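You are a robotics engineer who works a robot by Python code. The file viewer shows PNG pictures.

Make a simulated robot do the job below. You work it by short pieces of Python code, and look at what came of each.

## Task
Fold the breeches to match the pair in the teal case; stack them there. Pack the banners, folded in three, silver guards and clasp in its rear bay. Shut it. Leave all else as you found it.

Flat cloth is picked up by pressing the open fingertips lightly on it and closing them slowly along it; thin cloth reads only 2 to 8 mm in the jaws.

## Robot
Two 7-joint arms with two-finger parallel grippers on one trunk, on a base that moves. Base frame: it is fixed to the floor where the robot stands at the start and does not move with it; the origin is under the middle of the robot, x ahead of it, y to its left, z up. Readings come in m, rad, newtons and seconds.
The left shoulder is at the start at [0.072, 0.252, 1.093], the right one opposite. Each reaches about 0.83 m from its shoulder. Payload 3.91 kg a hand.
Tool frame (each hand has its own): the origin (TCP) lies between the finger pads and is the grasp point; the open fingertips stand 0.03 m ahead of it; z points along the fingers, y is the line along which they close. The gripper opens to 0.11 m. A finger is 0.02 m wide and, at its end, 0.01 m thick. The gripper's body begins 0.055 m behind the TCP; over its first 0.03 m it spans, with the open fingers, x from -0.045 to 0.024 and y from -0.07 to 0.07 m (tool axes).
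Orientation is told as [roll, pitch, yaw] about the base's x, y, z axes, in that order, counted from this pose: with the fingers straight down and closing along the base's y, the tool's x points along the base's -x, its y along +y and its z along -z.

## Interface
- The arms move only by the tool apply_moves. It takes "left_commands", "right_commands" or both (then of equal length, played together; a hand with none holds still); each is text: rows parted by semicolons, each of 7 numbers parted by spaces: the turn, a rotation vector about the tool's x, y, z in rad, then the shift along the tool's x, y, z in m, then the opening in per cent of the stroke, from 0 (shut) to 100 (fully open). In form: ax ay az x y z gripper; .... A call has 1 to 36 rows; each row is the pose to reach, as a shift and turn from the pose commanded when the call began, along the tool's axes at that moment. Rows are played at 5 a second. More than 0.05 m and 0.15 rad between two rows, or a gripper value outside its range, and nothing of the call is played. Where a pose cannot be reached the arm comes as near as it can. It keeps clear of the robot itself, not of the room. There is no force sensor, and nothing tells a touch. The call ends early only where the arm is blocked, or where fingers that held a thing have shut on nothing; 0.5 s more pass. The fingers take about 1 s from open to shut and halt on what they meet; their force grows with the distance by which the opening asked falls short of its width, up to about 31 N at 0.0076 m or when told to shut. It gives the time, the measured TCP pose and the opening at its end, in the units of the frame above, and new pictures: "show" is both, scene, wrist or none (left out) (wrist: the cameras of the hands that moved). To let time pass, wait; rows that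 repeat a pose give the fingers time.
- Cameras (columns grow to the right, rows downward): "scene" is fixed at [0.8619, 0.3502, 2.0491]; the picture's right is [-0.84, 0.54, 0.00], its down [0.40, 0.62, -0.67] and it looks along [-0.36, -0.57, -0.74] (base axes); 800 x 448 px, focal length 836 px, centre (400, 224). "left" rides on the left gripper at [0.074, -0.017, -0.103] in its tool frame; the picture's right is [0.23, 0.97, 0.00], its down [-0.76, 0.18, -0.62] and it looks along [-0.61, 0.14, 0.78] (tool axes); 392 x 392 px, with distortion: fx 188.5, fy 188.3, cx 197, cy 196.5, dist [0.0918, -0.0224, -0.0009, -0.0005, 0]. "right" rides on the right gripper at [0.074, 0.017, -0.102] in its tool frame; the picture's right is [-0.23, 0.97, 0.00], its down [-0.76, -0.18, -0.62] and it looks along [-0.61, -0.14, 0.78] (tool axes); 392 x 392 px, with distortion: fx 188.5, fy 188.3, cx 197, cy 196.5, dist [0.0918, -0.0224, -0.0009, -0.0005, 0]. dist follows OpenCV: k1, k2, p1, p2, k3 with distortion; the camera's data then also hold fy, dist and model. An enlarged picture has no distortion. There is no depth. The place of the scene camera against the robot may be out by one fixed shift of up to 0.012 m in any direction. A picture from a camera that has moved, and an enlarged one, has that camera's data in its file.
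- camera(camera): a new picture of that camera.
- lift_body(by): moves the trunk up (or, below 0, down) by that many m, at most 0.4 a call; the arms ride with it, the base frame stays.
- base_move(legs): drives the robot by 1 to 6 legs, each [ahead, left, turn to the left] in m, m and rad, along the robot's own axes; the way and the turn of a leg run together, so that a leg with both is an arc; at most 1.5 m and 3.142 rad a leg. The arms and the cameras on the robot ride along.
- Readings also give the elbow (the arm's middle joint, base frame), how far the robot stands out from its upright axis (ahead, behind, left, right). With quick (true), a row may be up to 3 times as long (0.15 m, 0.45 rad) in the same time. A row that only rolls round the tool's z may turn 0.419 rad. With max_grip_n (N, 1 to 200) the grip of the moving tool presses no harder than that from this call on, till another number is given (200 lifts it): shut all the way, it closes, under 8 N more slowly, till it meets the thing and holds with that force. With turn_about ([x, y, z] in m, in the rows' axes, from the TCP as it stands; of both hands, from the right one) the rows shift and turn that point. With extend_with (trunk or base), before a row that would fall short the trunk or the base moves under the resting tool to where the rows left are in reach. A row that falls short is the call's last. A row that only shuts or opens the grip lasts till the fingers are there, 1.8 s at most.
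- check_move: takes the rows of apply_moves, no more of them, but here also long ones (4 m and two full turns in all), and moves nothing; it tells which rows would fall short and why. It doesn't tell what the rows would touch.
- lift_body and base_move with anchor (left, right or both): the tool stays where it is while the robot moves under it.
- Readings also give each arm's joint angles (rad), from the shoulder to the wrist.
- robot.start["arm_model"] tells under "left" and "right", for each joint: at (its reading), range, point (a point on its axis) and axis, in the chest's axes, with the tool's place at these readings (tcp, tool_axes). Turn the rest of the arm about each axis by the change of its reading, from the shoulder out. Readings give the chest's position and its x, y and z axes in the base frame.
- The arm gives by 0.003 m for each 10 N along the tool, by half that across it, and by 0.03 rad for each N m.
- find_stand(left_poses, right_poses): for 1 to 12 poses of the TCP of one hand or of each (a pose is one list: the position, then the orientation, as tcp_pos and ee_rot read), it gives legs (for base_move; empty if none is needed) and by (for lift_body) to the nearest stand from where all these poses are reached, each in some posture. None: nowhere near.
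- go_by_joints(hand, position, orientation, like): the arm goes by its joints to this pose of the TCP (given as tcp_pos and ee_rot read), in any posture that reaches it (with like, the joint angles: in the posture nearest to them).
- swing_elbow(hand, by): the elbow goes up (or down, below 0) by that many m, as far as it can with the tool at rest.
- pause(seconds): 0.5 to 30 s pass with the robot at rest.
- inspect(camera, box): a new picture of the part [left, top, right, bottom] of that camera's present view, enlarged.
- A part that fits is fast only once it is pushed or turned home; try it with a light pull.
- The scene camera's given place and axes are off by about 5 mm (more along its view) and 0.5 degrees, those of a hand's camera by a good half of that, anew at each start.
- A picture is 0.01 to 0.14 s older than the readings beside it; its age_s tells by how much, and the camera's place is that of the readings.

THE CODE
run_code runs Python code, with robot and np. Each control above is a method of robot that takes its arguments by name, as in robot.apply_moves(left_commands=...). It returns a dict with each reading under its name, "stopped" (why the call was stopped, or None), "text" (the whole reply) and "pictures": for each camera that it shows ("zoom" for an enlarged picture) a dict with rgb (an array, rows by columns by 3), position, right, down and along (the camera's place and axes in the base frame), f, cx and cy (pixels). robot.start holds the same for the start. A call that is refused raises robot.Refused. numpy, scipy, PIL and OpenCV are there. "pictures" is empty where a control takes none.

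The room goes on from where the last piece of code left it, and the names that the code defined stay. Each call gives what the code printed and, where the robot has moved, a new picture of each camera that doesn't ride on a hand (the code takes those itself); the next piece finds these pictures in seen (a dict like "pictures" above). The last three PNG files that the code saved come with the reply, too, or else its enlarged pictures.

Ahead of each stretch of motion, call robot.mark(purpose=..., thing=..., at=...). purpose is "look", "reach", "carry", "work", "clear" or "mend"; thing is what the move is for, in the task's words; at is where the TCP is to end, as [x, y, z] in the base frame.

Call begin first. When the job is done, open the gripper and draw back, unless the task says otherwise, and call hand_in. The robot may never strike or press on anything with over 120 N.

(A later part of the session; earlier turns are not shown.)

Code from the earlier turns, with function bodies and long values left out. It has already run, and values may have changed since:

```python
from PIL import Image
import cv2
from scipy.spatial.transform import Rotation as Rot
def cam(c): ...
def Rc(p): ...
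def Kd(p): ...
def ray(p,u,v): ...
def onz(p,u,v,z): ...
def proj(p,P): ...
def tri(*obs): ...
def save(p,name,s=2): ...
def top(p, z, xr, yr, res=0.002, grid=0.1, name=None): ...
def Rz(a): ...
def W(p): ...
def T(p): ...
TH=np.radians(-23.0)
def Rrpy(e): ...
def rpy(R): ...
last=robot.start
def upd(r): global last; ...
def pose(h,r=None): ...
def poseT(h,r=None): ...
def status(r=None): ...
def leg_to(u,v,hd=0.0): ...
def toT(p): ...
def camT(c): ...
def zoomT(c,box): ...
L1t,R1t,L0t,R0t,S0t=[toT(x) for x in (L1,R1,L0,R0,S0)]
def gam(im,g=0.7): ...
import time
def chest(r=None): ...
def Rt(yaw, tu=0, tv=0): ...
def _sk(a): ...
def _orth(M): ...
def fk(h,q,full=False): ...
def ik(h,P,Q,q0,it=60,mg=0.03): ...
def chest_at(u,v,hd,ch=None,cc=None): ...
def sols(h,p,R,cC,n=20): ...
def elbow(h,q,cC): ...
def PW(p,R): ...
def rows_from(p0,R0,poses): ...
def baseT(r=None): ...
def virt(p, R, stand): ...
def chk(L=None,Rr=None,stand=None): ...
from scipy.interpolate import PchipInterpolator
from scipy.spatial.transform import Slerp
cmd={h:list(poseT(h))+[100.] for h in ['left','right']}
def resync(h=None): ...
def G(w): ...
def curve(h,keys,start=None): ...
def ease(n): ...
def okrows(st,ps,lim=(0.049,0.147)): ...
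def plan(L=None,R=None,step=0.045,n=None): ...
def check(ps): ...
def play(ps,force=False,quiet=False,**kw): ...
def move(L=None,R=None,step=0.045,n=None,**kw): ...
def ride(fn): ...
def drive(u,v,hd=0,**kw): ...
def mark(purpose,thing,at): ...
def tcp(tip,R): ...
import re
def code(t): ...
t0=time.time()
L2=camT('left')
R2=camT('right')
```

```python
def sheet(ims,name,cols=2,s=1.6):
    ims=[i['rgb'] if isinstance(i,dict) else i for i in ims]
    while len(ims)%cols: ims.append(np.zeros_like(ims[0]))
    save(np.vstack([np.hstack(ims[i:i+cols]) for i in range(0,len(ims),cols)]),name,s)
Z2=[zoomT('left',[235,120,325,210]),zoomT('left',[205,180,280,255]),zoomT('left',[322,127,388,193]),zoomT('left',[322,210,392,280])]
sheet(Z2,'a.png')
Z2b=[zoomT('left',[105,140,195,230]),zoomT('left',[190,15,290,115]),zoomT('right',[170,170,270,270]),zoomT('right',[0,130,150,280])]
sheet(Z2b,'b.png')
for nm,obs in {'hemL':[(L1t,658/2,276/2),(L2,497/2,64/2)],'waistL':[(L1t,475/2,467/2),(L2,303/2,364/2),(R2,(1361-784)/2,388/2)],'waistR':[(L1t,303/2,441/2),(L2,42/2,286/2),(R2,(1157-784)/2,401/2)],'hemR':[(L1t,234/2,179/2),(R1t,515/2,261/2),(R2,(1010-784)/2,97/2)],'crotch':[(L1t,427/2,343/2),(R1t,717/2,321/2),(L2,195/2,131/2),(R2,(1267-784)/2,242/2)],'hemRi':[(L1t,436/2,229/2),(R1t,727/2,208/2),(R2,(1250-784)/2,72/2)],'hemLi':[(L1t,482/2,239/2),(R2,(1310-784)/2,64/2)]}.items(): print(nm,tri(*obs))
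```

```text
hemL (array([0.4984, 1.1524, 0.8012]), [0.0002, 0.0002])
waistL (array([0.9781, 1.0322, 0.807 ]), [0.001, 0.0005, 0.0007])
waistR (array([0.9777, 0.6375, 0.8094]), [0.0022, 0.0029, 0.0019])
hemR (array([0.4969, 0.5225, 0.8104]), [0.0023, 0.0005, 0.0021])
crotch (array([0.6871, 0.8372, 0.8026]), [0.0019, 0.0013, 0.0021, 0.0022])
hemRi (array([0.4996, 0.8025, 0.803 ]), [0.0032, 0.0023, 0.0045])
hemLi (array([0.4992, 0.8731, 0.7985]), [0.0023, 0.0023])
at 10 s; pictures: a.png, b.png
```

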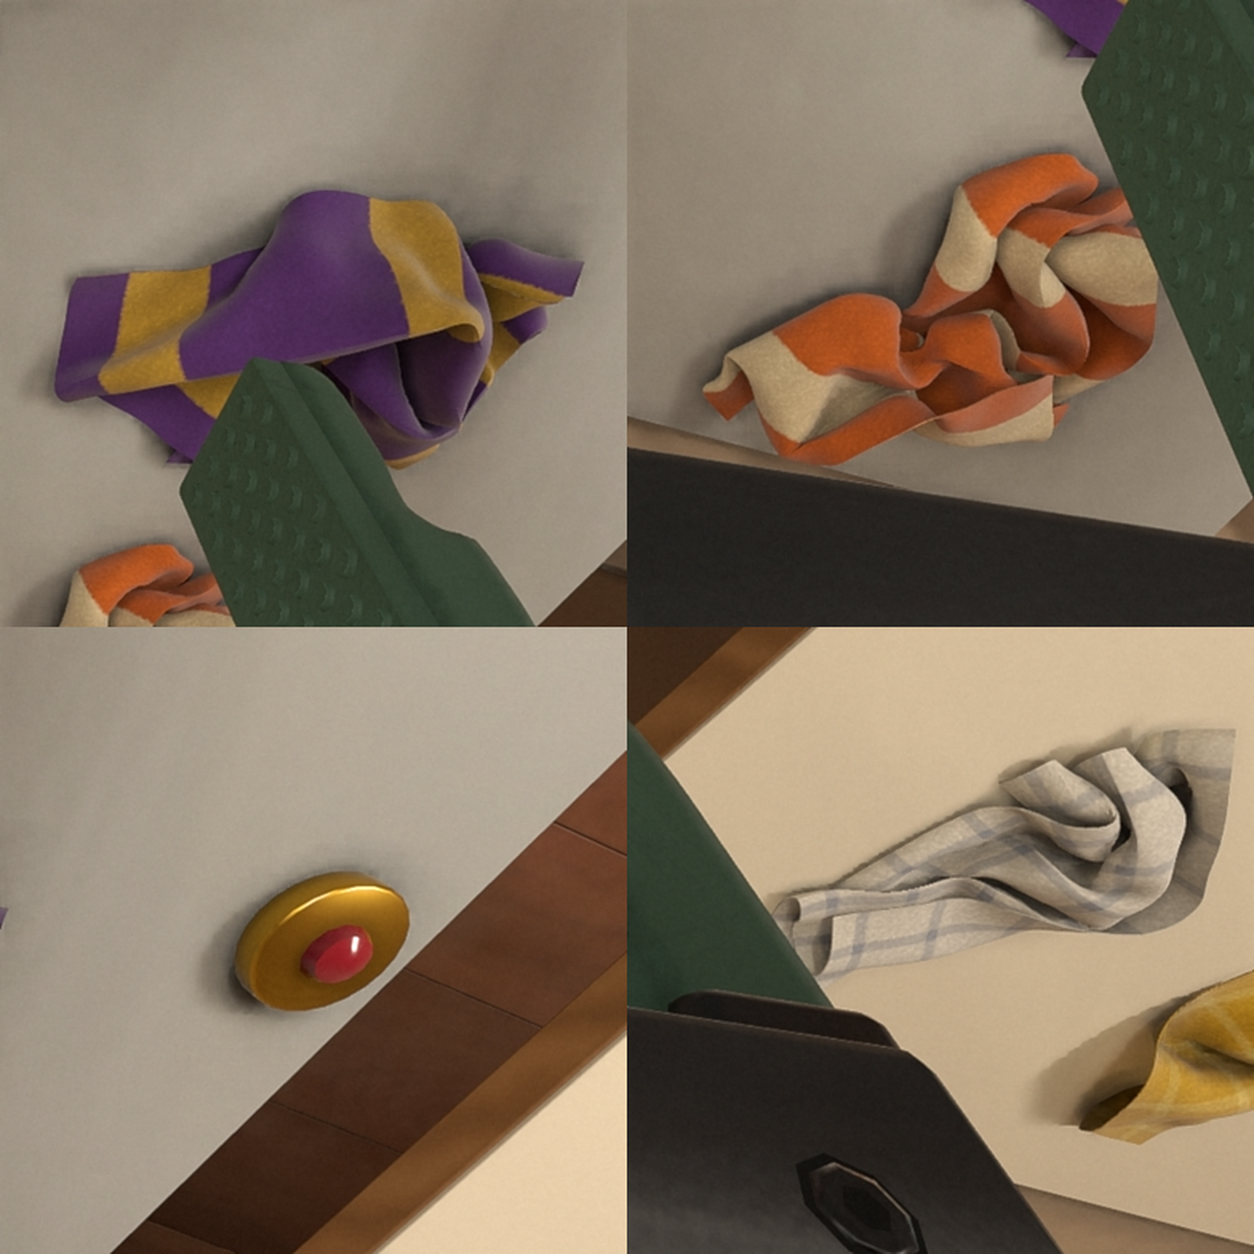

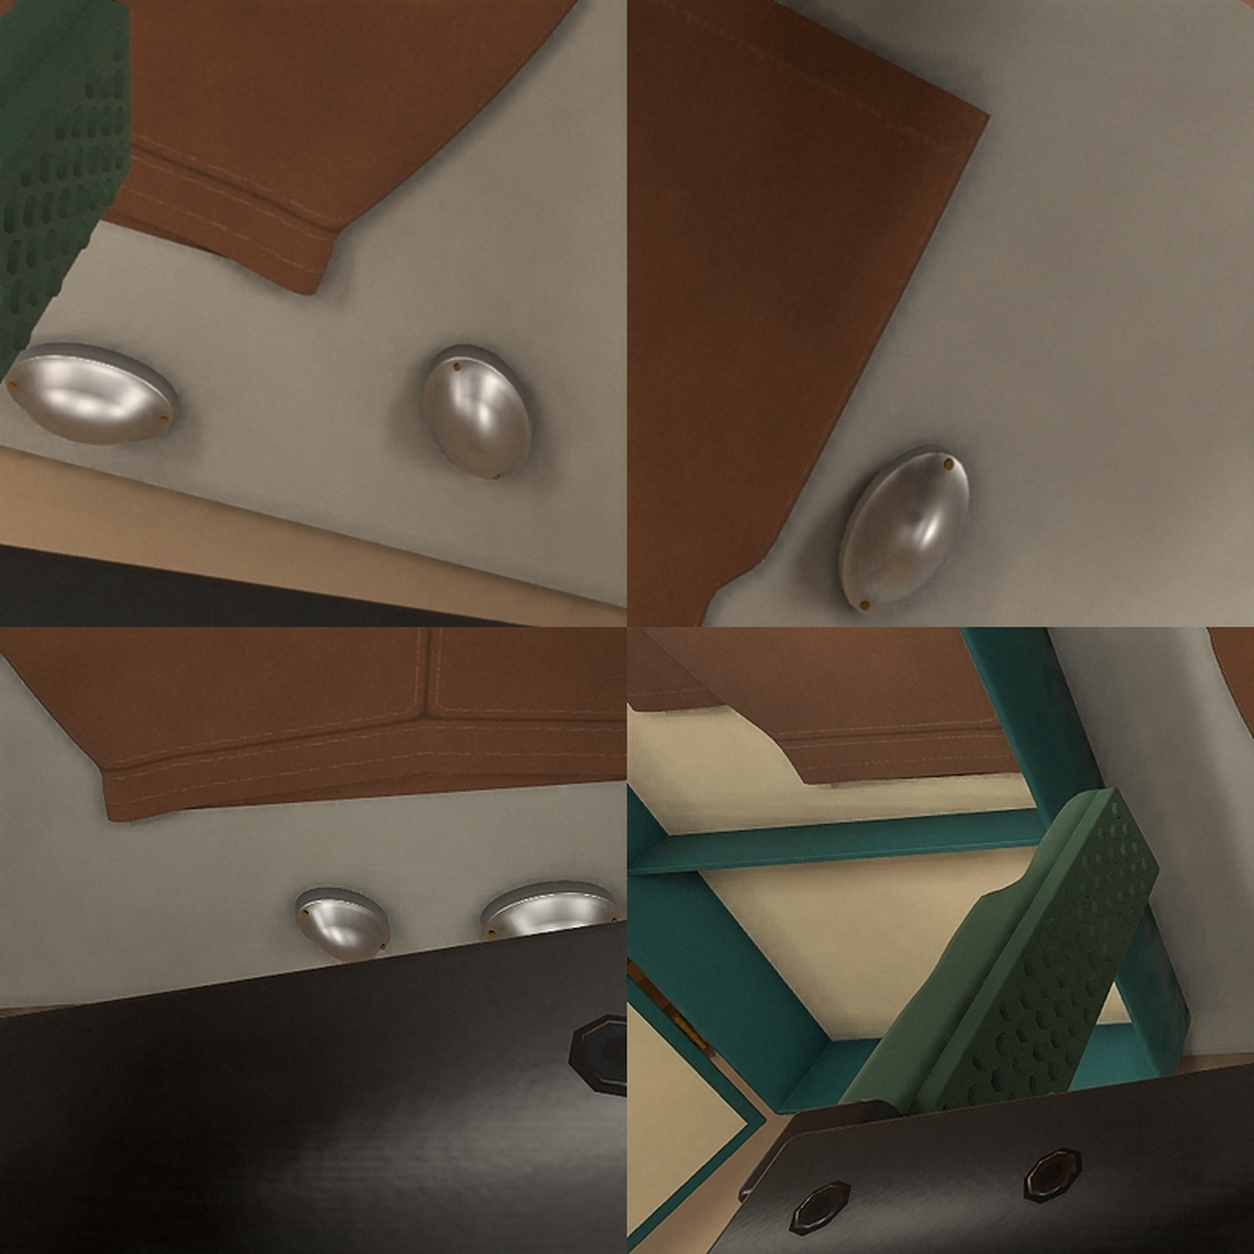

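```python
def family(h,p,R,cC=None,n=40):
    cC=cC or chest()
    out=[]
    for q in sols(h,p,R,cC,n):
        if q[1]>1.62: continue
        e=elbow(h,q,cC)
        out.append((e[2],q,e))
    out.sort(key=lambda x:x[0])
    for z,q,e in out: print('  ',q.round(2),e.round(2))
for h,p,R in [('left',[0.545,1.13,0.836],Rt(-90)),('left',[0.56,1.12,0.98],Rt(-90)),('right',[0.93,1.015,0.836],Rt(-90))]:
    print(h,p);family(h,p,R)
cE=chest_at(0.26,0.58,15)
for h,p,R in [('left',[0.565,0.535,0.84],Rt(-90,0,10)),('right',[0.905,0.64,0.84],Rt(-90,0,25))]:
    print(h,p);family(h,p,R,cE)
```

```text
left [0.545, 1.13, 0.836]
   [ 1.48  0.4  -1.28  2.37  1.17 -1.98  0.09] [0.54 1.42 0.92]
   [ 1.49  0.41 -1.29  2.37  1.17 -1.96  0.1 ] [0.55 1.42 0.92]
   [ 1.52  0.41 -1.32  2.37  1.19 -1.94  0.11] [0.55 1.42 0.93]
   [ 1.63  0.43 -1.42  2.37  1.24 -1.83  0.15] [0.56 1.43 0.96]
   [ 1.69  0.44 -1.46  2.37  1.26 -1.78  0.17] [0.57 1.43 0.97]
   [ 1.7   0.44 -1.47  2.37 -1.88  1.78 -2.97] [0.57 1.43 0.97]
   [ 1.78  0.45 -1.55  2.37 -1.85  1.69 -2.95] [0.58 1.44 1.  ]
   [ 1.86  0.45 -1.62  2.37  1.32 -1.62  0.21] [0.58 1.44 1.02]
left [0.56, 1.12, 0.98]
   [ 1.91  0.31 -1.13  2.3  -1.44  1.97 -2.88] [0.61 1.4  1.05]
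   [ 1.92  0.31 -1.13  2.3   1.7  -1.97  0.27] [0.61 1.4  1.05]
   [ 1.95  0.33 -1.16  2.3  -1.43  1.94 -2.88] [0.6  1.4  1.06]
   [ 1.95  0.33 -1.16  2.3  -1.43  1.93 -2.88] [0.6  1.4  1.06]
   [ 2.08  0.37 -1.27  2.3   1.75 -1.8   0.24] [0.6  1.42 1.09]
   [ 2.11  0.38 -1.3   2.3   1.76 -1.77  0.23] [0.6  1.42 1.1 ]
   [ 2.61  0.4  -1.75  2.3   1.95 -1.29  0.09] [0.56 1.42 1.24]
   [ 2.94  0.3  -2.04  2.3   2.15 -0.99 -0.08] [0.51 1.38 1.33]
right [0.93, 1.015, 0.836]
   [ 1.59 -0.32  0.12  0.79 -0.27 -1.86  1.86] [0.64 0.92 0.97]
   [ 1.63 -0.11 -0.43  0.79 -2.8   1.85 -1.04] [0.66 0.87 0.97]
   [ 1.6  -0.36  0.21  0.79  2.77  1.85 -1.32] [0.64 0.93 0.97]
   [ 1.6  -0.37  0.24  0.79 -0.4  -1.84  1.81] [0.64 0.93 0.97]
   [ 1.6  -0.37  0.24  0.79 -0.4  -1.84  1.81] [0.64 0.93 0.97]
   [ 1.6  -0.37  0.24  0.79 -0.4  -1.84  1.81] [0.64 0.93 0.97]
   [ 1.65 -0.07 -0.52  0.79  0.45 -1.83  2.14] [0.67 0.86 0.97]
   [ 1.65 -0.07 -0.54  0.79 -2.67  1.83 -0.99] [0.67 0.86 0.97]
   [ 1.75  0.04 -0.92  0.79  0.87 -1.73  2.28] [0.68 0.83 1.  ]
   [ 2.01  0.12 -1.62  0.79  1.55 -1.46  2.38] [0.7  0.81 1.06]
   [ 2.08  0.11 -1.82  0.79  1.74 -1.38  2.38] [0.7  0.82 1.08]
   [ 2.24  0.03 -2.29  0.8  -0.93  1.2  -0.84] [0.7  0.84 1.12]
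   [ 2.3  -0.03 -2.5   0.79  2.44 -1.13  2.23] [0.69 0.85 1.14]
left [0.565, 0.535, 0.84]
   [ 1.7  -0.26 -1.52  1.74  1.23 -1.96  0.13] [0.57 0.81 0.97]
   [ 1.79 -0.26 -1.58  1.74  1.32 -1.86  0.16] [0.58 0.81 1.  ]
   [ 2.   -0.27 -1.71  1.74 -1.65  1.65 -2.95] [0.6  0.81 1.06]
   [ 2.03 -0.28 -1.73  1.74  1.52 -1.62  0.2 ] [0.6  0.81 1.07]
right [0.905, 0.64, 0.84]
   [ 1.35 -0.13 -0.01  1.24  0.34 -1.89  2.07] [0.64 0.47 0.89]
   [ 1.37  0.03 -0.26  1.24 -2.52  1.81 -0.91] [0.65 0.42 0.89]
   [ 1.39 -0.37  0.35  1.24 -0.09 -1.93  1.8 ] [0.62 0.53 0.91]
   [ 1.45  0.21 -0.56  1.24  0.94 -1.66  2.39] [0.68 0.37 0.92]
   [ 1.59  0.36 -0.9   1.24  1.22 -1.47  2.49] [0.7  0.34 0.96]
   [ 1.65  0.4  -1.01  1.24 -1.84  1.41 -0.63] [0.7  0.33 0.97]
   [ 1.65  0.4  -1.03  1.24 -1.82  1.4  -0.63] [0.7  0.33 0.97]
   [ 1.77  0.45 -1.25  1.24 -1.66  1.27 -0.6 ] [0.71 0.32 1.  ]
   [ 1.95  0.48 -1.57  1.24 -1.43  1.1  -0.61] [0.72 0.31 1.05]
   [ 2.43  0.24 -2.53  1.24 -0.38  0.66 -1.04] [0.72 0.38 1.18]
   [ 2.43  0.24 -2.53  1.24 -0.38  0.66 -1.05] [0.72 0.38 1.18]
   [ 2.43  0.24 -2.53  1.24  2.77 -0.66  2.09] [0.72 0.38 1.18]
at 10 s; pictures: none, as the robot has not moved
```

```python
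def ikT(h,p,R,q0,cC=None):
    c,C=cC or chest();return ik(h,C.T@(np.array(p)-c),C.T@R,q0)
def joint_preview(h,q1):
    c,C=chest();q0=np.array(last[h+'_joint angles'])
    for t in np.linspace(0,1,7):
        P,Q,pts,_=fk(h,q0+(q1-q0)*t,True);print('  tcp',(c+C@P).round(2),'z',(C@Q)[:,2].round(2),'elb',(c+C@pts[3]).round(2))
def gobj(h,p,R,like):
    r=upd(robot.go_by_joints(hand=h,position=[float(x) for x in W(p)],orientation=[float(x) for x in rpy(Rz(TH)@R)],like=[float(x) for x in like]))
    resync(h)
    if not r['stopped'] and np.linalg.norm(cmd[h][0]-np.array(p))<0.003: cmd[h][0]=np.array(p,float);cmd[h][1]=R
    status();return r
qR,e=ikT('right',[0.92,1.01,0.95],Rt(-90),[2.2,0.11,-1.7,0.79,-1.4,1.5,-0.76]);print(qR,e);joint_preview('right',qR)
qL,e=ikT('left',[0.55,1.13,0.95],Rt(-90),[2.15,0.38,-1.4,2.3,1.7,-1.7,0.23]);print(qL,e);joint_preview('left',qL)
```

```text
[ 2.2407  0.1808 -1.7101  0.9166 -1.391   1.5659 -0.7051] 2.74190040930969e-05
  tcp [0.57 0.72 1.29] z [ 0.   -0.01 -1.  ] elb [0.33 0.57 1.35]
  tcp [0.62 0.6  1.25] z [ 0.13  0.39 -0.91] elb [0.34 0.48 1.25]
  tcp [0.7  0.55 1.14] z [ 0.12  0.64 -0.76] elb [0.41 0.45 1.14]
  tcp [0.8  0.61 1.03] z [-0.01  0.74 -0.67] elb [0.51 0.48 1.06]
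  tcp [0.87 0.75 0.96] z [-0.19  0.66 -0.73] elb [0.61 0.56 1.04]
  tcp [0.9  0.9  0.93] z [-0.24  0.39 -0.89] elb [0.68 0.67 1.07]
  tcp [0.92 1.01 0.95] z [ 0. -0. -1.] elb [0.7  0.8  1.14]
[ 2.1148  0.4306 -1.4068  2.3711  1.7038 -1.6792  0.2384] 9.355985450061357e-06
  tcp [0.62 1.08 1.29] z [-0.   -0.01 -1.  ] elb [0.53 1.33 1.33]
  tcp [0.64 1.09 1.22] z [-0.    0.04 -1.  ] elb [0.55 1.35 1.3 ]
  tcp [0.65 1.1  1.16] z [ 0.01  0.08 -1.  ] elb [0.57 1.37 1.26]
  tcp [0.64 1.11 1.1 ] z [ 0.01  0.09 -1.  ] elb [0.59 1.39 1.22]
  tcp [0.62 1.12 1.04] z [ 0.02  0.09 -1.  ] elb [0.59 1.4  1.18]
  tcp [0.59 1.12 0.99] z [ 0.02  0.06 -1.  ] elb [0.6  1.42 1.14]
  tcp [0.55 1.13 0.95] z [ 0.  0. -1.] elb [0.59 1.43 1.1 ]
at 10 s; pictures: none, as the robot has not moved
```

```python
mark('reach','breeches',[0.55,1.13,0.95])
gobj('left',[0.55,1.13,0.95],Rt(-90),qL)
mark('reach','breeches',[0.92,1.01,0.95])
gobj('right',[0.92,1.01,0.95],Rt(-90),qR)
L3=camT('left');R3=camT('right')
save(np.hstack([L3['rgb'],R3['rgb']]),'a.png',2)
```

```text
left T [0.5494 1.13   0.9495] rpy [ -0.1   0.1 -89.9] w 0.11 q [ 2.12  0.43 -1.4   2.37  1.71 -1.68  0.24] elb [0.593 1.434 1.102]
right T [0.5704 0.7201 1.2913] rpy [-0.4  0.   7.8] w 0.11 q [ 0.88  2.48  0.36  1.81 -0.47  1.92 -2.68] elb [0.331 0.575 1.353]
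t 12.5 base T [0.2589 1.0175] hd 7.82 chest [0.3151 1.0266 1.1016] trunk [-0.357, 0.157] out [0.45, 0.3, 0.43, 0.53]
left T [0.5496 1.1299 0.9499] rpy [ -0.1   0.1 -89.8] w 0.11 q [ 2.11  0.43 -1.41  2.37  1.7  -1.68  0.24] elb [0.593 1.434 1.102]
right T [0.9204 1.0098 0.95  ] rpy [  0.2   0.1 -90. ] w 0.11 q [ 2.22  0.18 -1.66  0.92 -1.44  1.58 -0.7 ] elb [0.699 0.794 1.131]
t 18.2 base T [0.2589 1.0175] hd 7.82 chest [0.3148 1.0263 1.1034] trunk [-0.357, 0.157] out [0.72, 0.3, 0.43, 0.35]
at 18 s; pictures: scene, a.png
```

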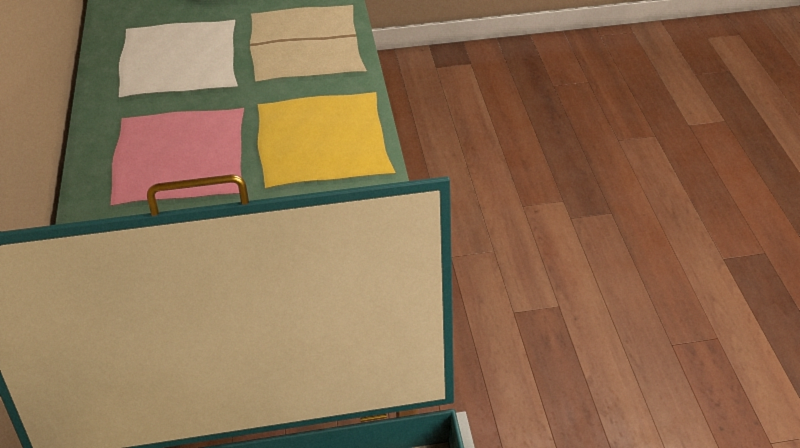

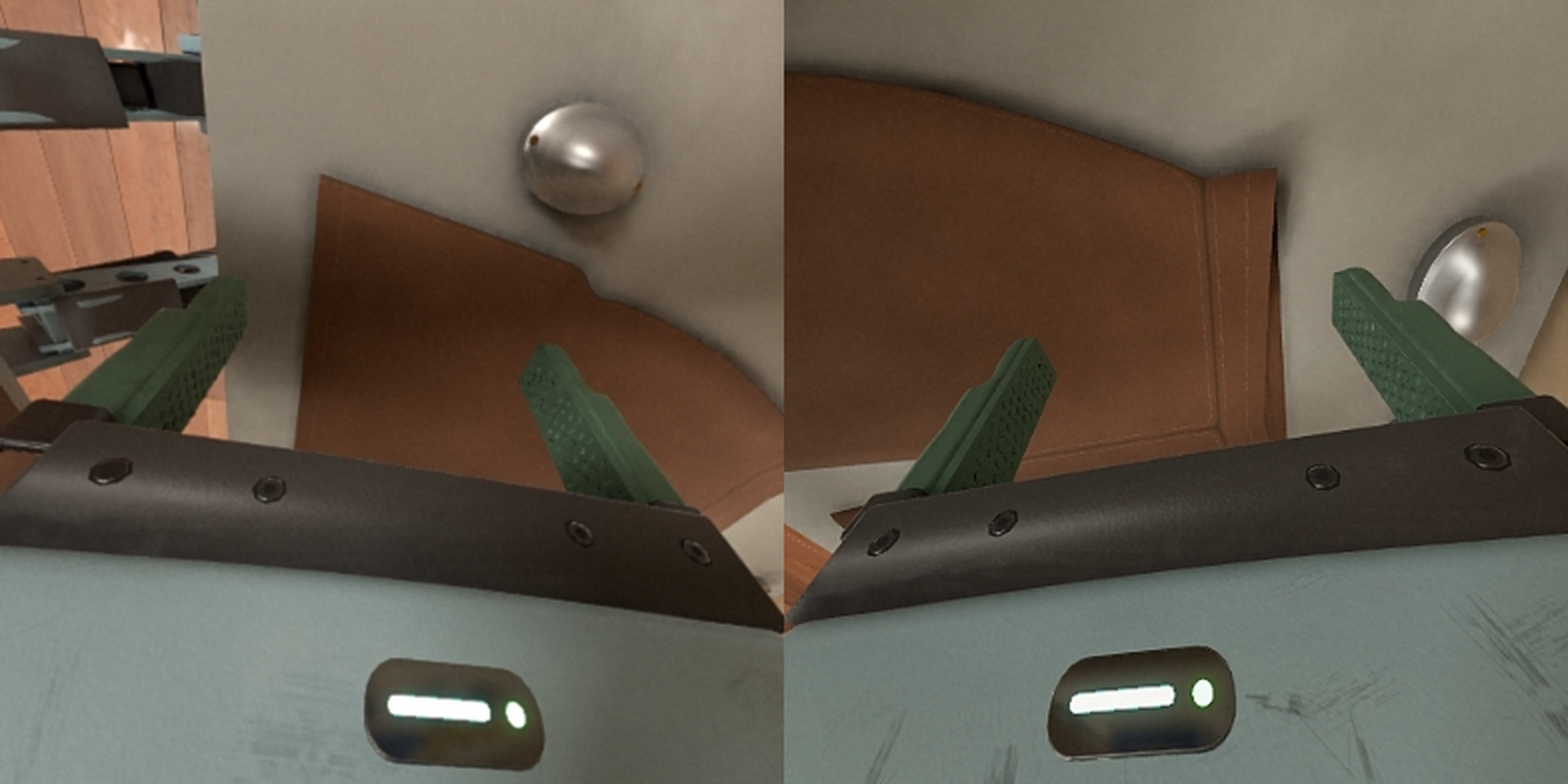

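```python
print('hemL',tri((L1t,658/2,276/2),(L2,497/2,64/2),(L3,321/2,174/2)))
print('waistL',tri((L1t,475/2,467/2),(L2,303/2,364/2),(R2,(1361-784)/2,388/2),(R3,(1276-784)/2,168/2)))
for z in [0.80,0.805,0.81]:
    print(z,onz(L3,321/2,174/2,z),onz(R3,(1276-784)/2,168/2,z),onz(R3,(1203-784)/2,179/2,z))
def draw_tool(p,h,s=2,w=None):
    im=np.array(Image.fromarray(p['rgb']).resize((int(p['rgb'].shape[1]*s),int(p['rgb'].shape[0]*s)),Image.LANCZOS))
    P,R=poseT(h);w=last[h+'_width'] if w is None else w
    for sg in (-1,1):
        c=np.array([[x,sg*(w/2+y),0.03] for x,y in [(-.01,0),(.01,0),(.01,.01),(-.01,.01)]])@R.T+P
        cv2.polylines(im,[(proj(p,c)*s).round().astype(np.int32)],True,(255,255,0),1)
    return im
a=zoomT('left',[80,110,160,190]);b=zoomT('left',[240,150,320,230]);c=zoomT('right',[80,150,160,230]);d=zoomT('right',[250,110,330,190])
sheet([draw_tool(a,'left',1.5),draw_tool(b,'left',1.5),draw_tool(c,'right',1.5),draw_tool(d,'right',1.5)],'a.png',s=1)
save(np.hstack([top(L3,0.805,(0.42,0.72),(1.0,1.25),0.0005,0.05),top(R3,0.805,(0.8,1.1),(0.9,1.15),0.0005,0.05)]),'b.png',1.2)
```

```text
hemL (array([0.499 , 1.1536, 0.7989]), [0.0004, 0.0012, 0.001])
waistL (array([0.9813, 1.0335, 0.8036]), [0.0008, 0.0018, 0.0009, 0.0009])
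0.8 [0.5    1.1542 0.8   ] [0.9826 1.0334 0.8   ] [0.9414 1.038  0.8   ]
0.805 [0.5007 1.1552 0.805 ] [0.9817 1.0344 0.805 ] [0.9413 1.0389 0.805 ]
0.81 [0.5013 1.1562 0.81  ] [0.9808 1.0354 0.81  ] [0.9412 1.0398 0.81  ]
Traceback (most recent call last):
  File "code18", line 15, in <module>
    save(np.hstack([top(L3,0.805,(0.42,0.72),(1.0,1.25),0.0005,0.05),top(R3,0.805,(0.8,1.1),(0.9,1.15),0.0005,0.05)]),'b.png',1.2)
         ~~~~~~~~~^^^^^^^^^^^^^^^^^^^^^^^^^^^^^^^^^^^^^^^^^^^^^^^^^^^^^^^^^^^^^^^^^^^^^^^^^^^^^^^^^^^^^^^^^^^^^^^^^^^
ValueError: all the input array dimensions except for the concatenation axis must match exactly, but along dimension 0, the array at index 0 has size 600 and the array at index 1 has size 601
at 18 s; pictures: a.png
```

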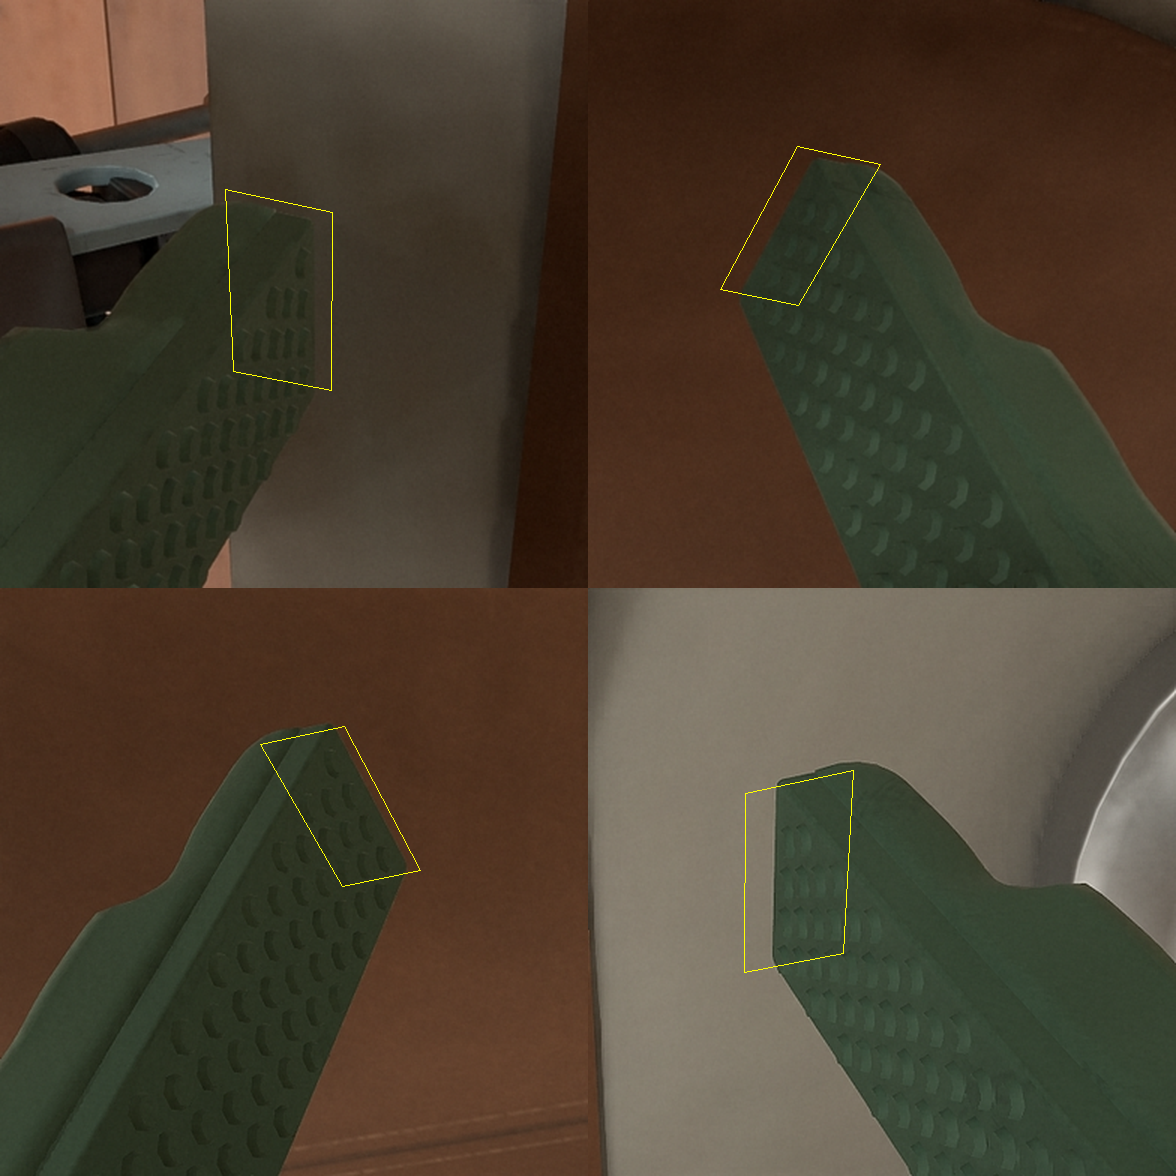

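```python
_plan0=plan
def plan(L=None,R=None,step=0.045,n=None):
    ps=_plan0(L,R,step,n)
    for h in ps:   # keep each change of the opening above 3 mm
        g=cmd[h][2];gf=ps[h][-1][2];out=[]
        for p,Rm,x in ps[h]:
            if abs(x-gf)<3.2: x=gf
            if abs(x-g)>=3.2 or (x==gf and abs(x-g)>1e-6): g=x
            out.append((p,Rm,g))
        ps[h]=out
    return ps
def cat(*pss):
    return {h:sum([p[h] for p in pss],[]) for h in pss[0]}
def seq(*specs):
    # specs: dicts of plan arguments, planned one after another and joined
    keep={h:list(cmd[h]) for h in cmd};out=[]
    for s in specs:
        ps=s if ('left' in s or 'right' in s) else plan(**s)
        out.append(ps)
        for h in ps: cmd[h]=list(ps[h][-1])
    for h in cmd: cmd[h]=keep[h]
    hs=set().union(*[set(p) for p in out]);res={h:[] for h in hs};cur={h:tuple(cmd[h]) for h in hs}
    for ps in out:
        n=len(next(iter(ps.values())))
        for h in hs:
            res[h]+=ps[h] if h in ps else [cur[h]]*n
            cur[h]=res[h][-1]
    return res
mark('reach','breeches',[0.545,1.137,0.832])
play(seq(dict(L=[([0.545,1.137,0.86],Rt(-90),G(0.05))],R=[([0.935,1.021,0.86],Rt(-90),G(0.05))],step=0.03),
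         dict(L=[([0.545,1.137,0.832],None)],R=[([0.935,1.021,0.832],None)],step=0.012)))
def both(name='a.png',s=2):
    l,r=camT('left'),camT('right');save(np.hstack([l['rgb'],r['rgb']]),name,s);return l,r
L4,R4=both()
```

```text
TEXT: ["left joints allow a turn about the tool's z of: [3.316, -2.967]", "right joints allow a turn about the tool's z of: [3.84, -2.094]"]
left at [0.545  1.1371 0.8323] err mm [0.  0.1 0.3] rot err 0.009 w 0.0499 q [ 1.89  0.47 -1.66  2.38  1.31 -1.59  0.2 ] elb [0.58 1.44 1.03]
right at [0.9355 1.0209 0.8322] err mm [ 0.5 -0.1  0.2] rot err 0.003 w 0.0503 q [ 2.03  0.07 -1.71  0.7  -1.51  1.42 -0.8 ] elb [0.7  0.83 1.06]
rows 7 t 20.1 chest z 1.1035
at 20 s; pictures: scene, a.png
```

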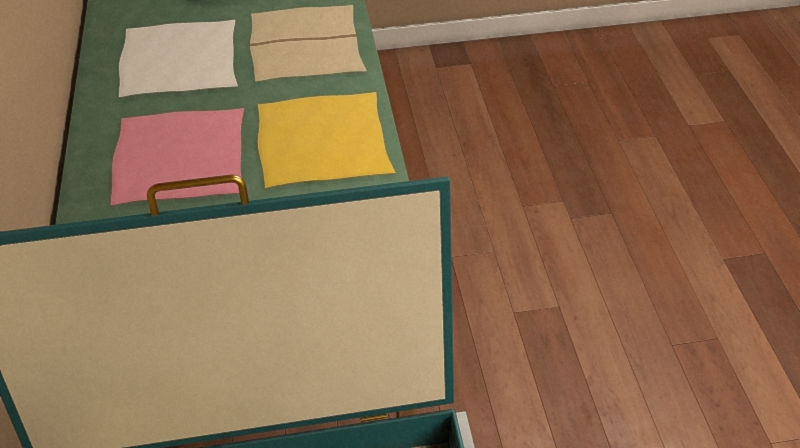

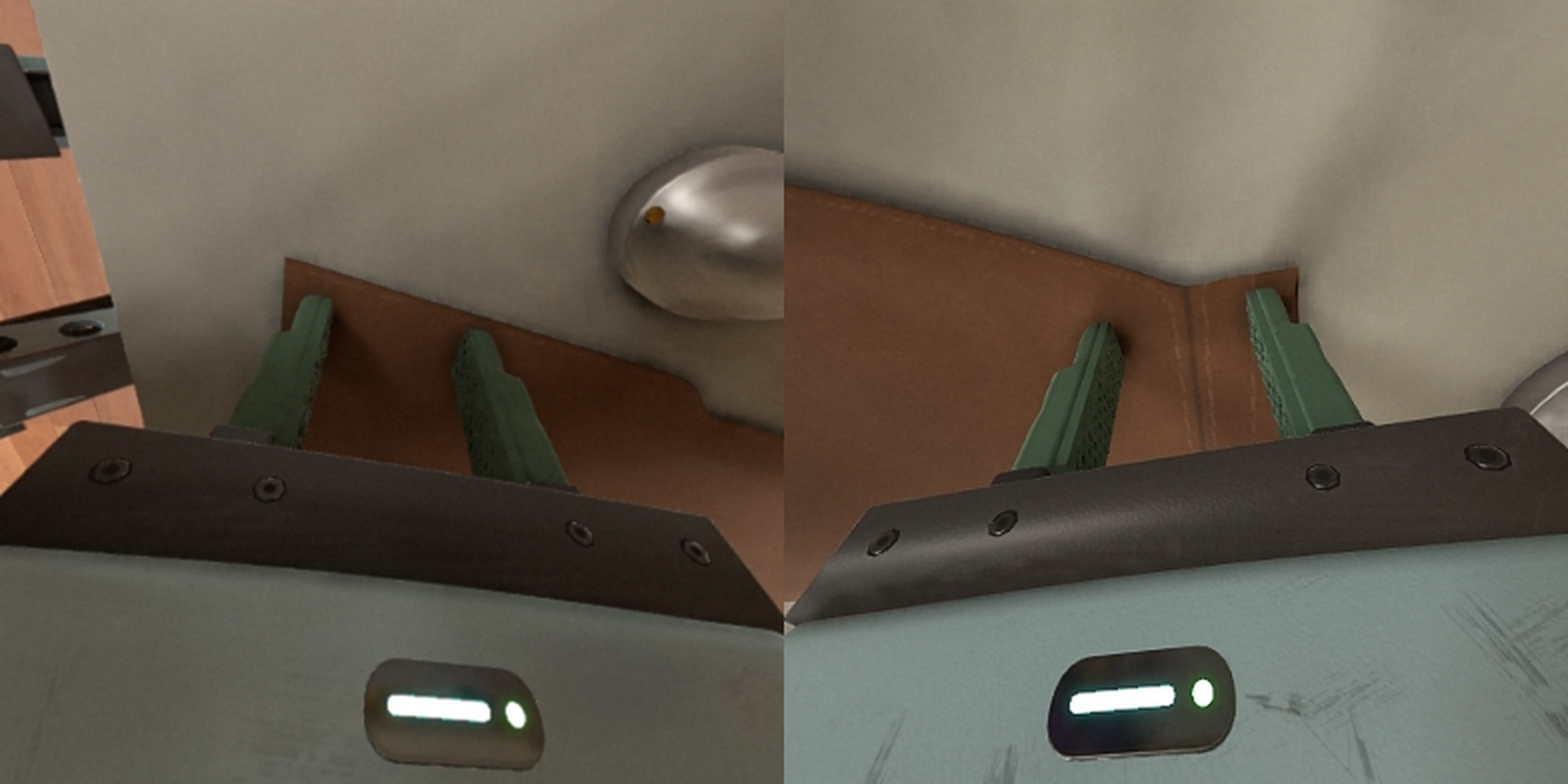

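```python
print(tri((L3,321/2,174/2),(L4,285/2,257/2)),tri((R3,(1276-784)/2,168/2),(R4,(1298-784)/2,268/2)))
_play0=play
def play(ps,force=False,quiet=False,**kw):
    n=len(next(iter(ps.values())))
    if not force:
        c=check(ps)
        if 'fall short' in c['text']:
            print('NOT PLAYED:',c['text']);raise RuntimeError('out of reach')
    for a in range(0,n,36):
        r=upd(robot.apply_moves(**{h+'_commands':rows_from(cmd[h][0],cmd[h][1],ps[h][a:a+36]) for h in ps},**kw))
        for h in ps:
            e=ps[h][min(a+36,n)-1];cmd[h]=[np.array(e[0]),e[1],e[2]]
        extra=[l for l in r['text'].split('\n') if not any(l.startswith(k) for k in ('time_s','left_','right_','trunk travel','robot x','stands out','chest ','left joints allow','right joints allow'))]
        if extra: print('TEXT:',extra)
        if r['stopped']:
            print('STOPPED',r['stopped']);resync();status();raise RuntimeError('stopped')
    if not quiet:
        for h in ps:
            p,Rm=poseT(h);print(h,'at',p,'err mm',((p-cmd[h][0])*1000).round(1),'rot err',round(Rot.from_matrix(Rm.T@cmd[h][1]).magnitude(),3),'w',last[h+'_width'],'q',np.round(last[h+'_joint angles'],2),'elb',T(last[h+'_elbow']).round(2))
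        print('rows',n,'t',last['time_s'],'chest z',last['chest position'][2])
    return r
move(L=[([0.545,1.137,0.828],None)],R=[([0.935,1.021,0.828],None)],n=1);
```

```text
(array([0.4984, 1.152 , 0.7882]), [0.0002, 0.0002]) (array([0.984 , 1.0318, 0.7921]), [0.0001, 0.0001])
left at [0.545  1.137  0.8306] err mm [-0.   0.   2.6] rot err 0.007 w 0.0499 q [ 1.89  0.47 -1.67  2.38  1.31 -1.57  0.2 ] elb [0.58 1.44 1.03]
right at [0.9356 1.0208 0.8306] err mm [ 0.6 -0.2  2.6] rot err 0.003 w 0.0503 q [ 2.02  0.07 -1.71  0.7  -1.51  1.42 -0.8 ] elb [0.7  0.83 1.07]
rows 1 t 20.7 chest z 1.1043
at 21 s; pictures: scene
```

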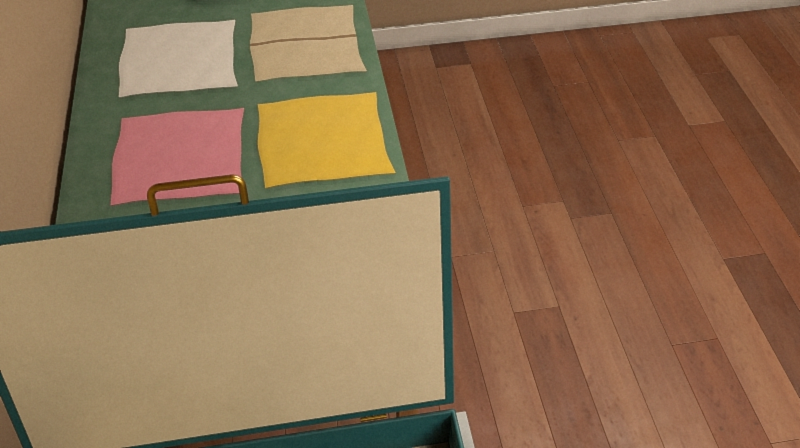

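```python
rr=robot.camera(camera='left');print(rr.keys())
L5=camT('left');R5=camT('right')
print(L5['position']-L4['position'],R5['position']-R4['position'])
a=zoomT('left',[130,115,260,245]);b=zoomT('right',[140,115,270,245])
sheet([gam(a['rgb']),gam(b['rgb'])],'a.png',s=2)
```

```text
dict_keys(['stopped', 'text', 'taken', 'pictures'])
[-0.0001  0.0002 -0.0017] [-0.0001 -0.0002 -0.0016]
at 21 s; pictures: a.png
```

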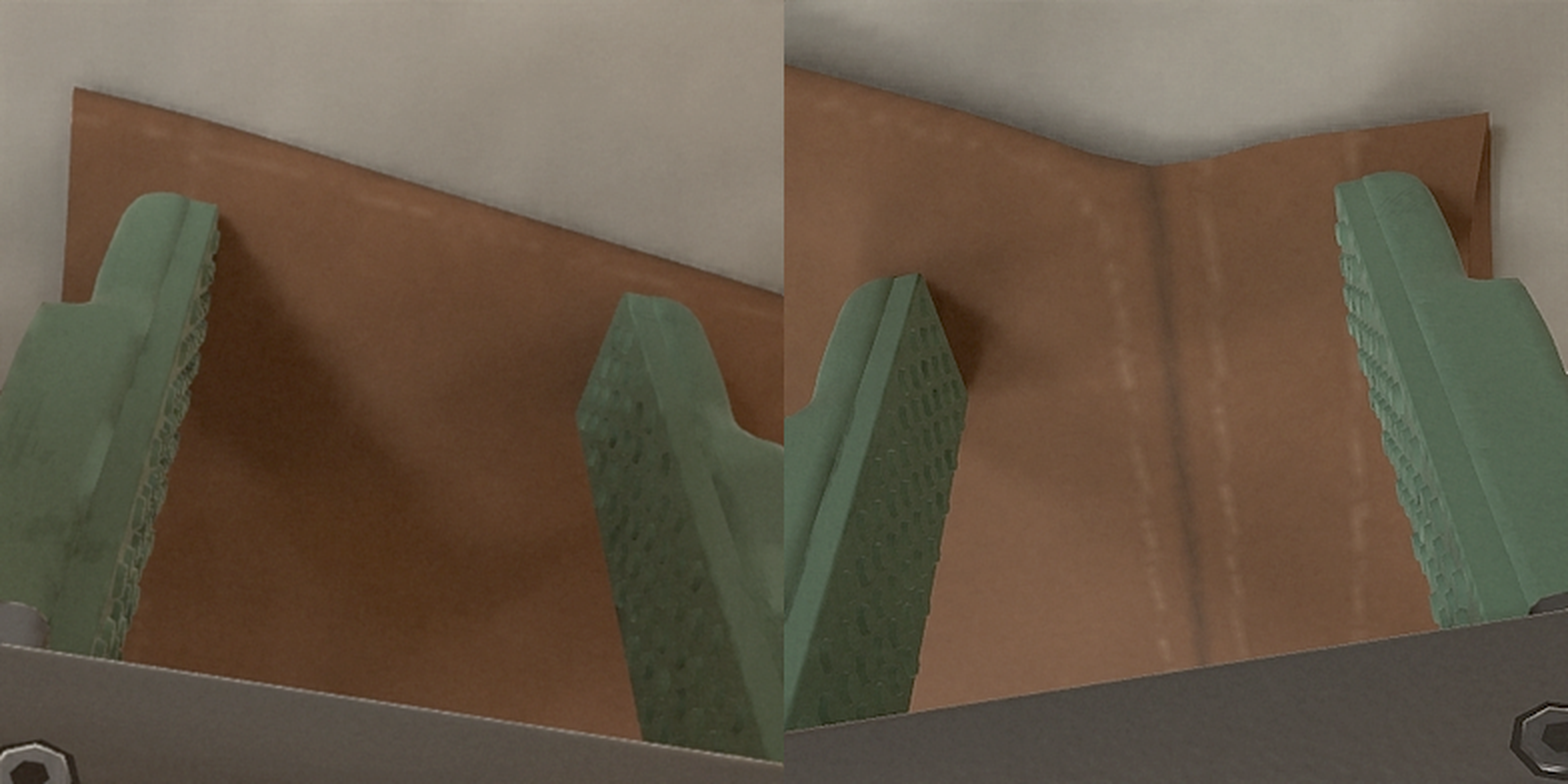

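```python
def slide(h,w1,shift=(0,0,0),n=10,hold=0):
    # change the opening evenly to w1 (m) while the TCP shifts
    p,R,g=cmd[h];out=[]
    for i in range(1,n+1):
        t=i/n;out.append((p+np.array(shift)*t,R,g+(G(w1)-g)*t))
    return out+[out[-1]]*hold
mark('work','breeches',[0.567,1.137,0.829])
play({'left':slide('left',0,(0.022,0,0.0005),10,2),'right':slide('right',0,(-0.022,0,0.0005),10,2)})
L5,R5=both()
```

```text
left at [0.566  1.1373 0.8305] err mm [-1.   0.3  2. ] rot err 0.004 w 0.009 q [ 1.9   0.48 -1.65  2.31  1.33 -1.56  0.13] elb [0.58 1.45 1.03]
right at [0.9134 1.0213 0.8312] err mm [0.4 0.3 2.7] rot err 0.008 w 0.0047 q [ 2.05  0.15 -1.76  0.91 -1.49  1.39 -0.68] elb [0.7  0.8  1.07]
rows 12 t 23.5 chest z 1.1035
at 23 s; pictures: scene, a.png
```

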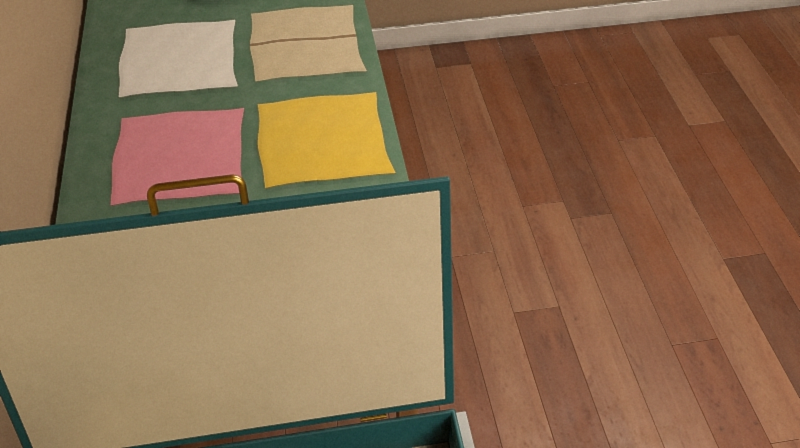

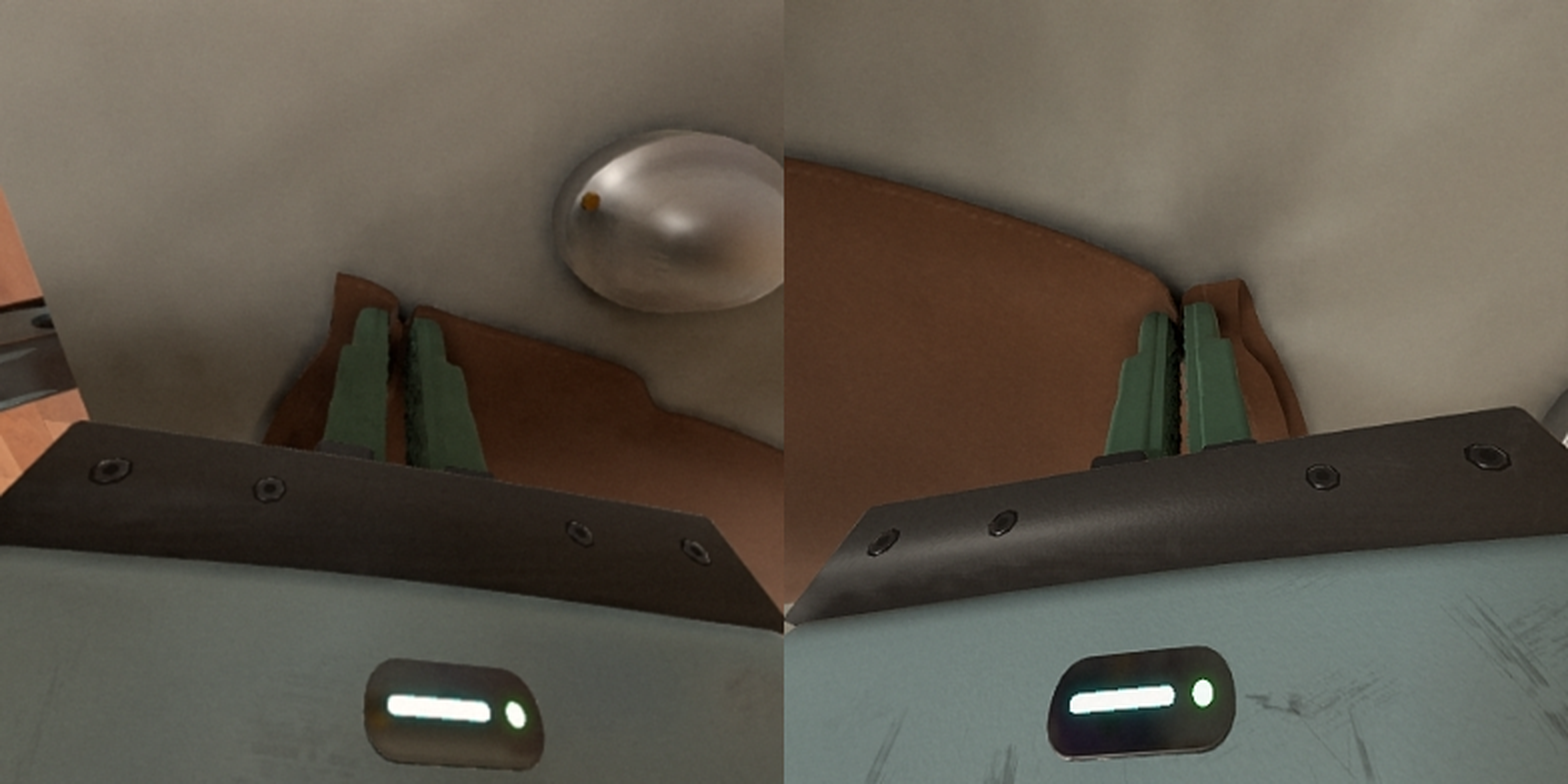

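```python
ZT=0.800   # fingertip height at table touch
def K(tip,R,g=None): return (tcp(tip,R),R,g)
mark('work','breeches',[0.575,1.052,1.0])
move(L=[K([0.57,1.122,ZT+0.06],Rt(-90,0,3)),K([0.575,1.06,ZT+0.17],Rt(-90,0,15))],
     R=[K([0.908,1.012,ZT+0.04],Rt(-90,0,6)),K([0.90,0.975,ZT+0.105],Rt(-90,0,30))],step=0.025)
L6,R6=both()
```

```text
left at [0.5751 1.0516 0.9994] err mm [ 0.1 -0.6  0.4] rot err 0.003 w 0.0055 q [ 2.43  0.05 -1.55  1.98  1.94 -1.73  0.22] elb [0.61 1.31 1.2 ]
right at [0.8996 0.9595 0.9309] err mm [-0.4 -0.5 -0.1] rot err 0.002 w 0.0043 q [ 2.05  0.62 -1.49  1.34 -1.26  1.22 -0.77] elb [0.68 0.65 1.08]
rows 9 t 25.6 chest z 1.1042
at 26 s; pictures: scene, a.png
```

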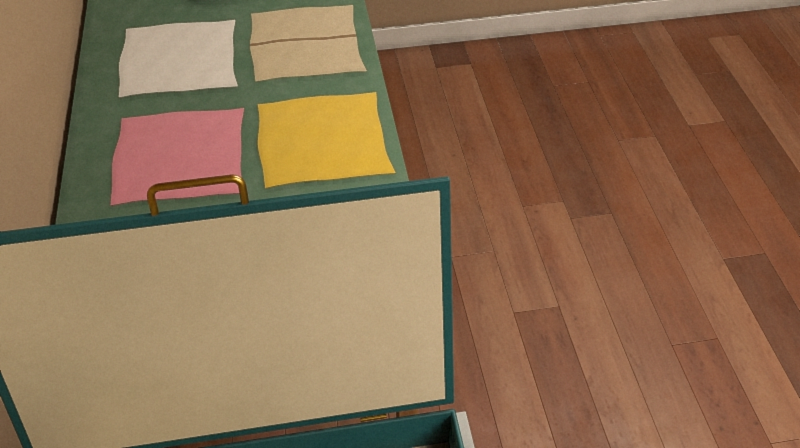

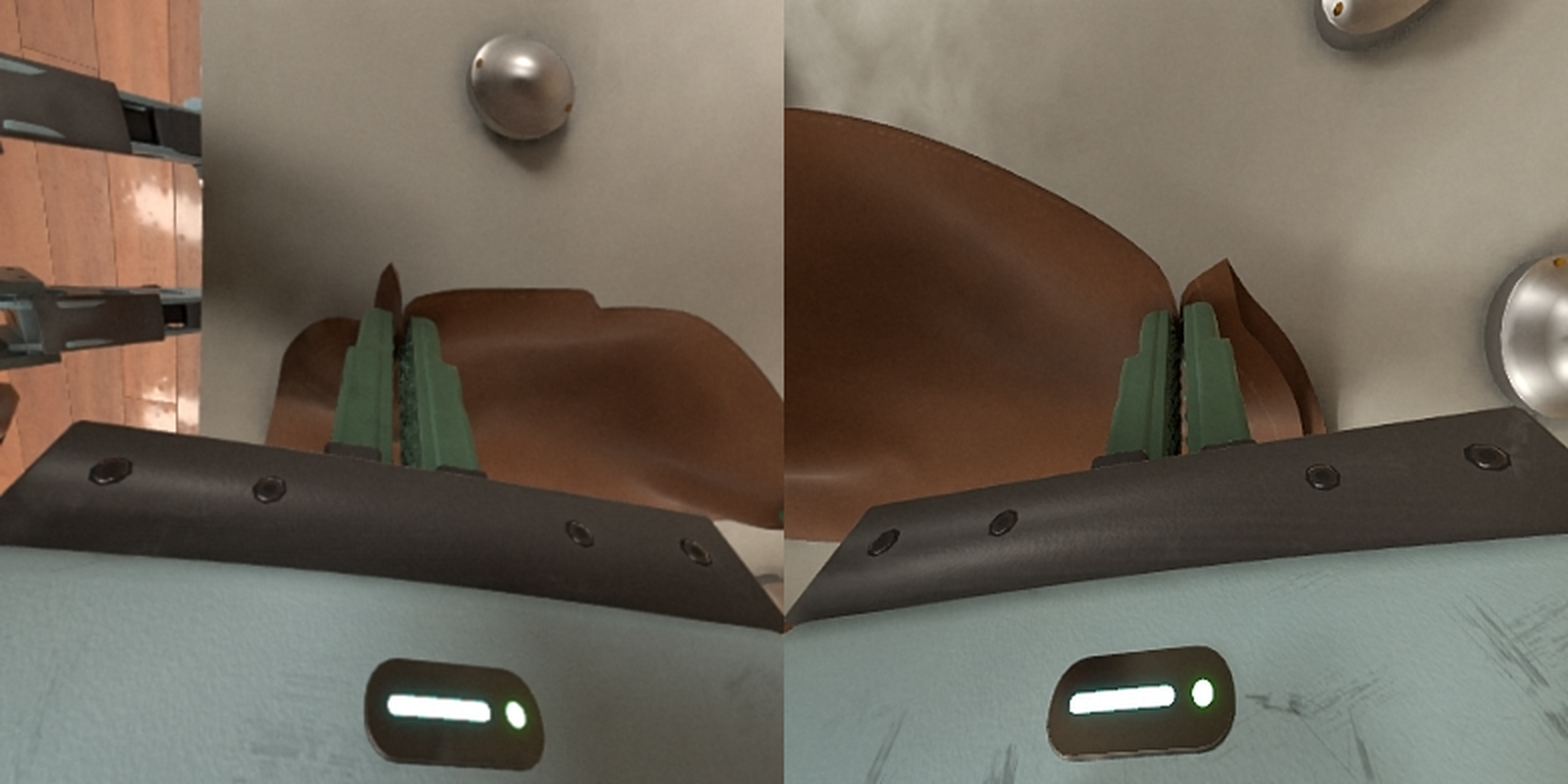

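```python
for st in [(0.268,0.543,16),(0.255,0.55,16)]:
    r=chk(L=[K([0.575,0.63,ZT+0.17],Rt(-82,0,15),0),K([0.568,0.567,ZT+0.02],Rt(-90,0,15),0)],Rr=[K([0.9,0.725,ZT+0.105],Rt(-85,0,30),0),K([0.912,0.683,ZT+0.02],Rt(-90,0,30),0)],stand=st);print(r['text'])
mark('work','breeches',[0.573,0.772,1.0])
drive(0.262,0.712,13)
L7,R7=both()
```

```text
every row is in reach
every row is in reach
left T [0.5754 0.7784 0.9991] rpy [ -0.   14.8 -84.2] w 0.0055 q [ 2.42  0.05 -1.55  1.98  1.94 -1.73  0.22] elb [0.586 1.037 1.202]
right T [0.9078 0.7186 0.9309] rpy [  0.1  30.  -84.4] w 0.0043 q [ 2.05  0.62 -1.49  1.34 -1.27  1.22 -0.77] elb [0.715 0.391 1.084]
t 29.5 base T [0.2675 0.716 ] hd 13.78 chest [0.3191 0.7268 1.1043] trunk [-0.358, 0.156] out [0.68, 0.3, 0.31, 0.49]
at 29 s; pictures: scene, a.png
```

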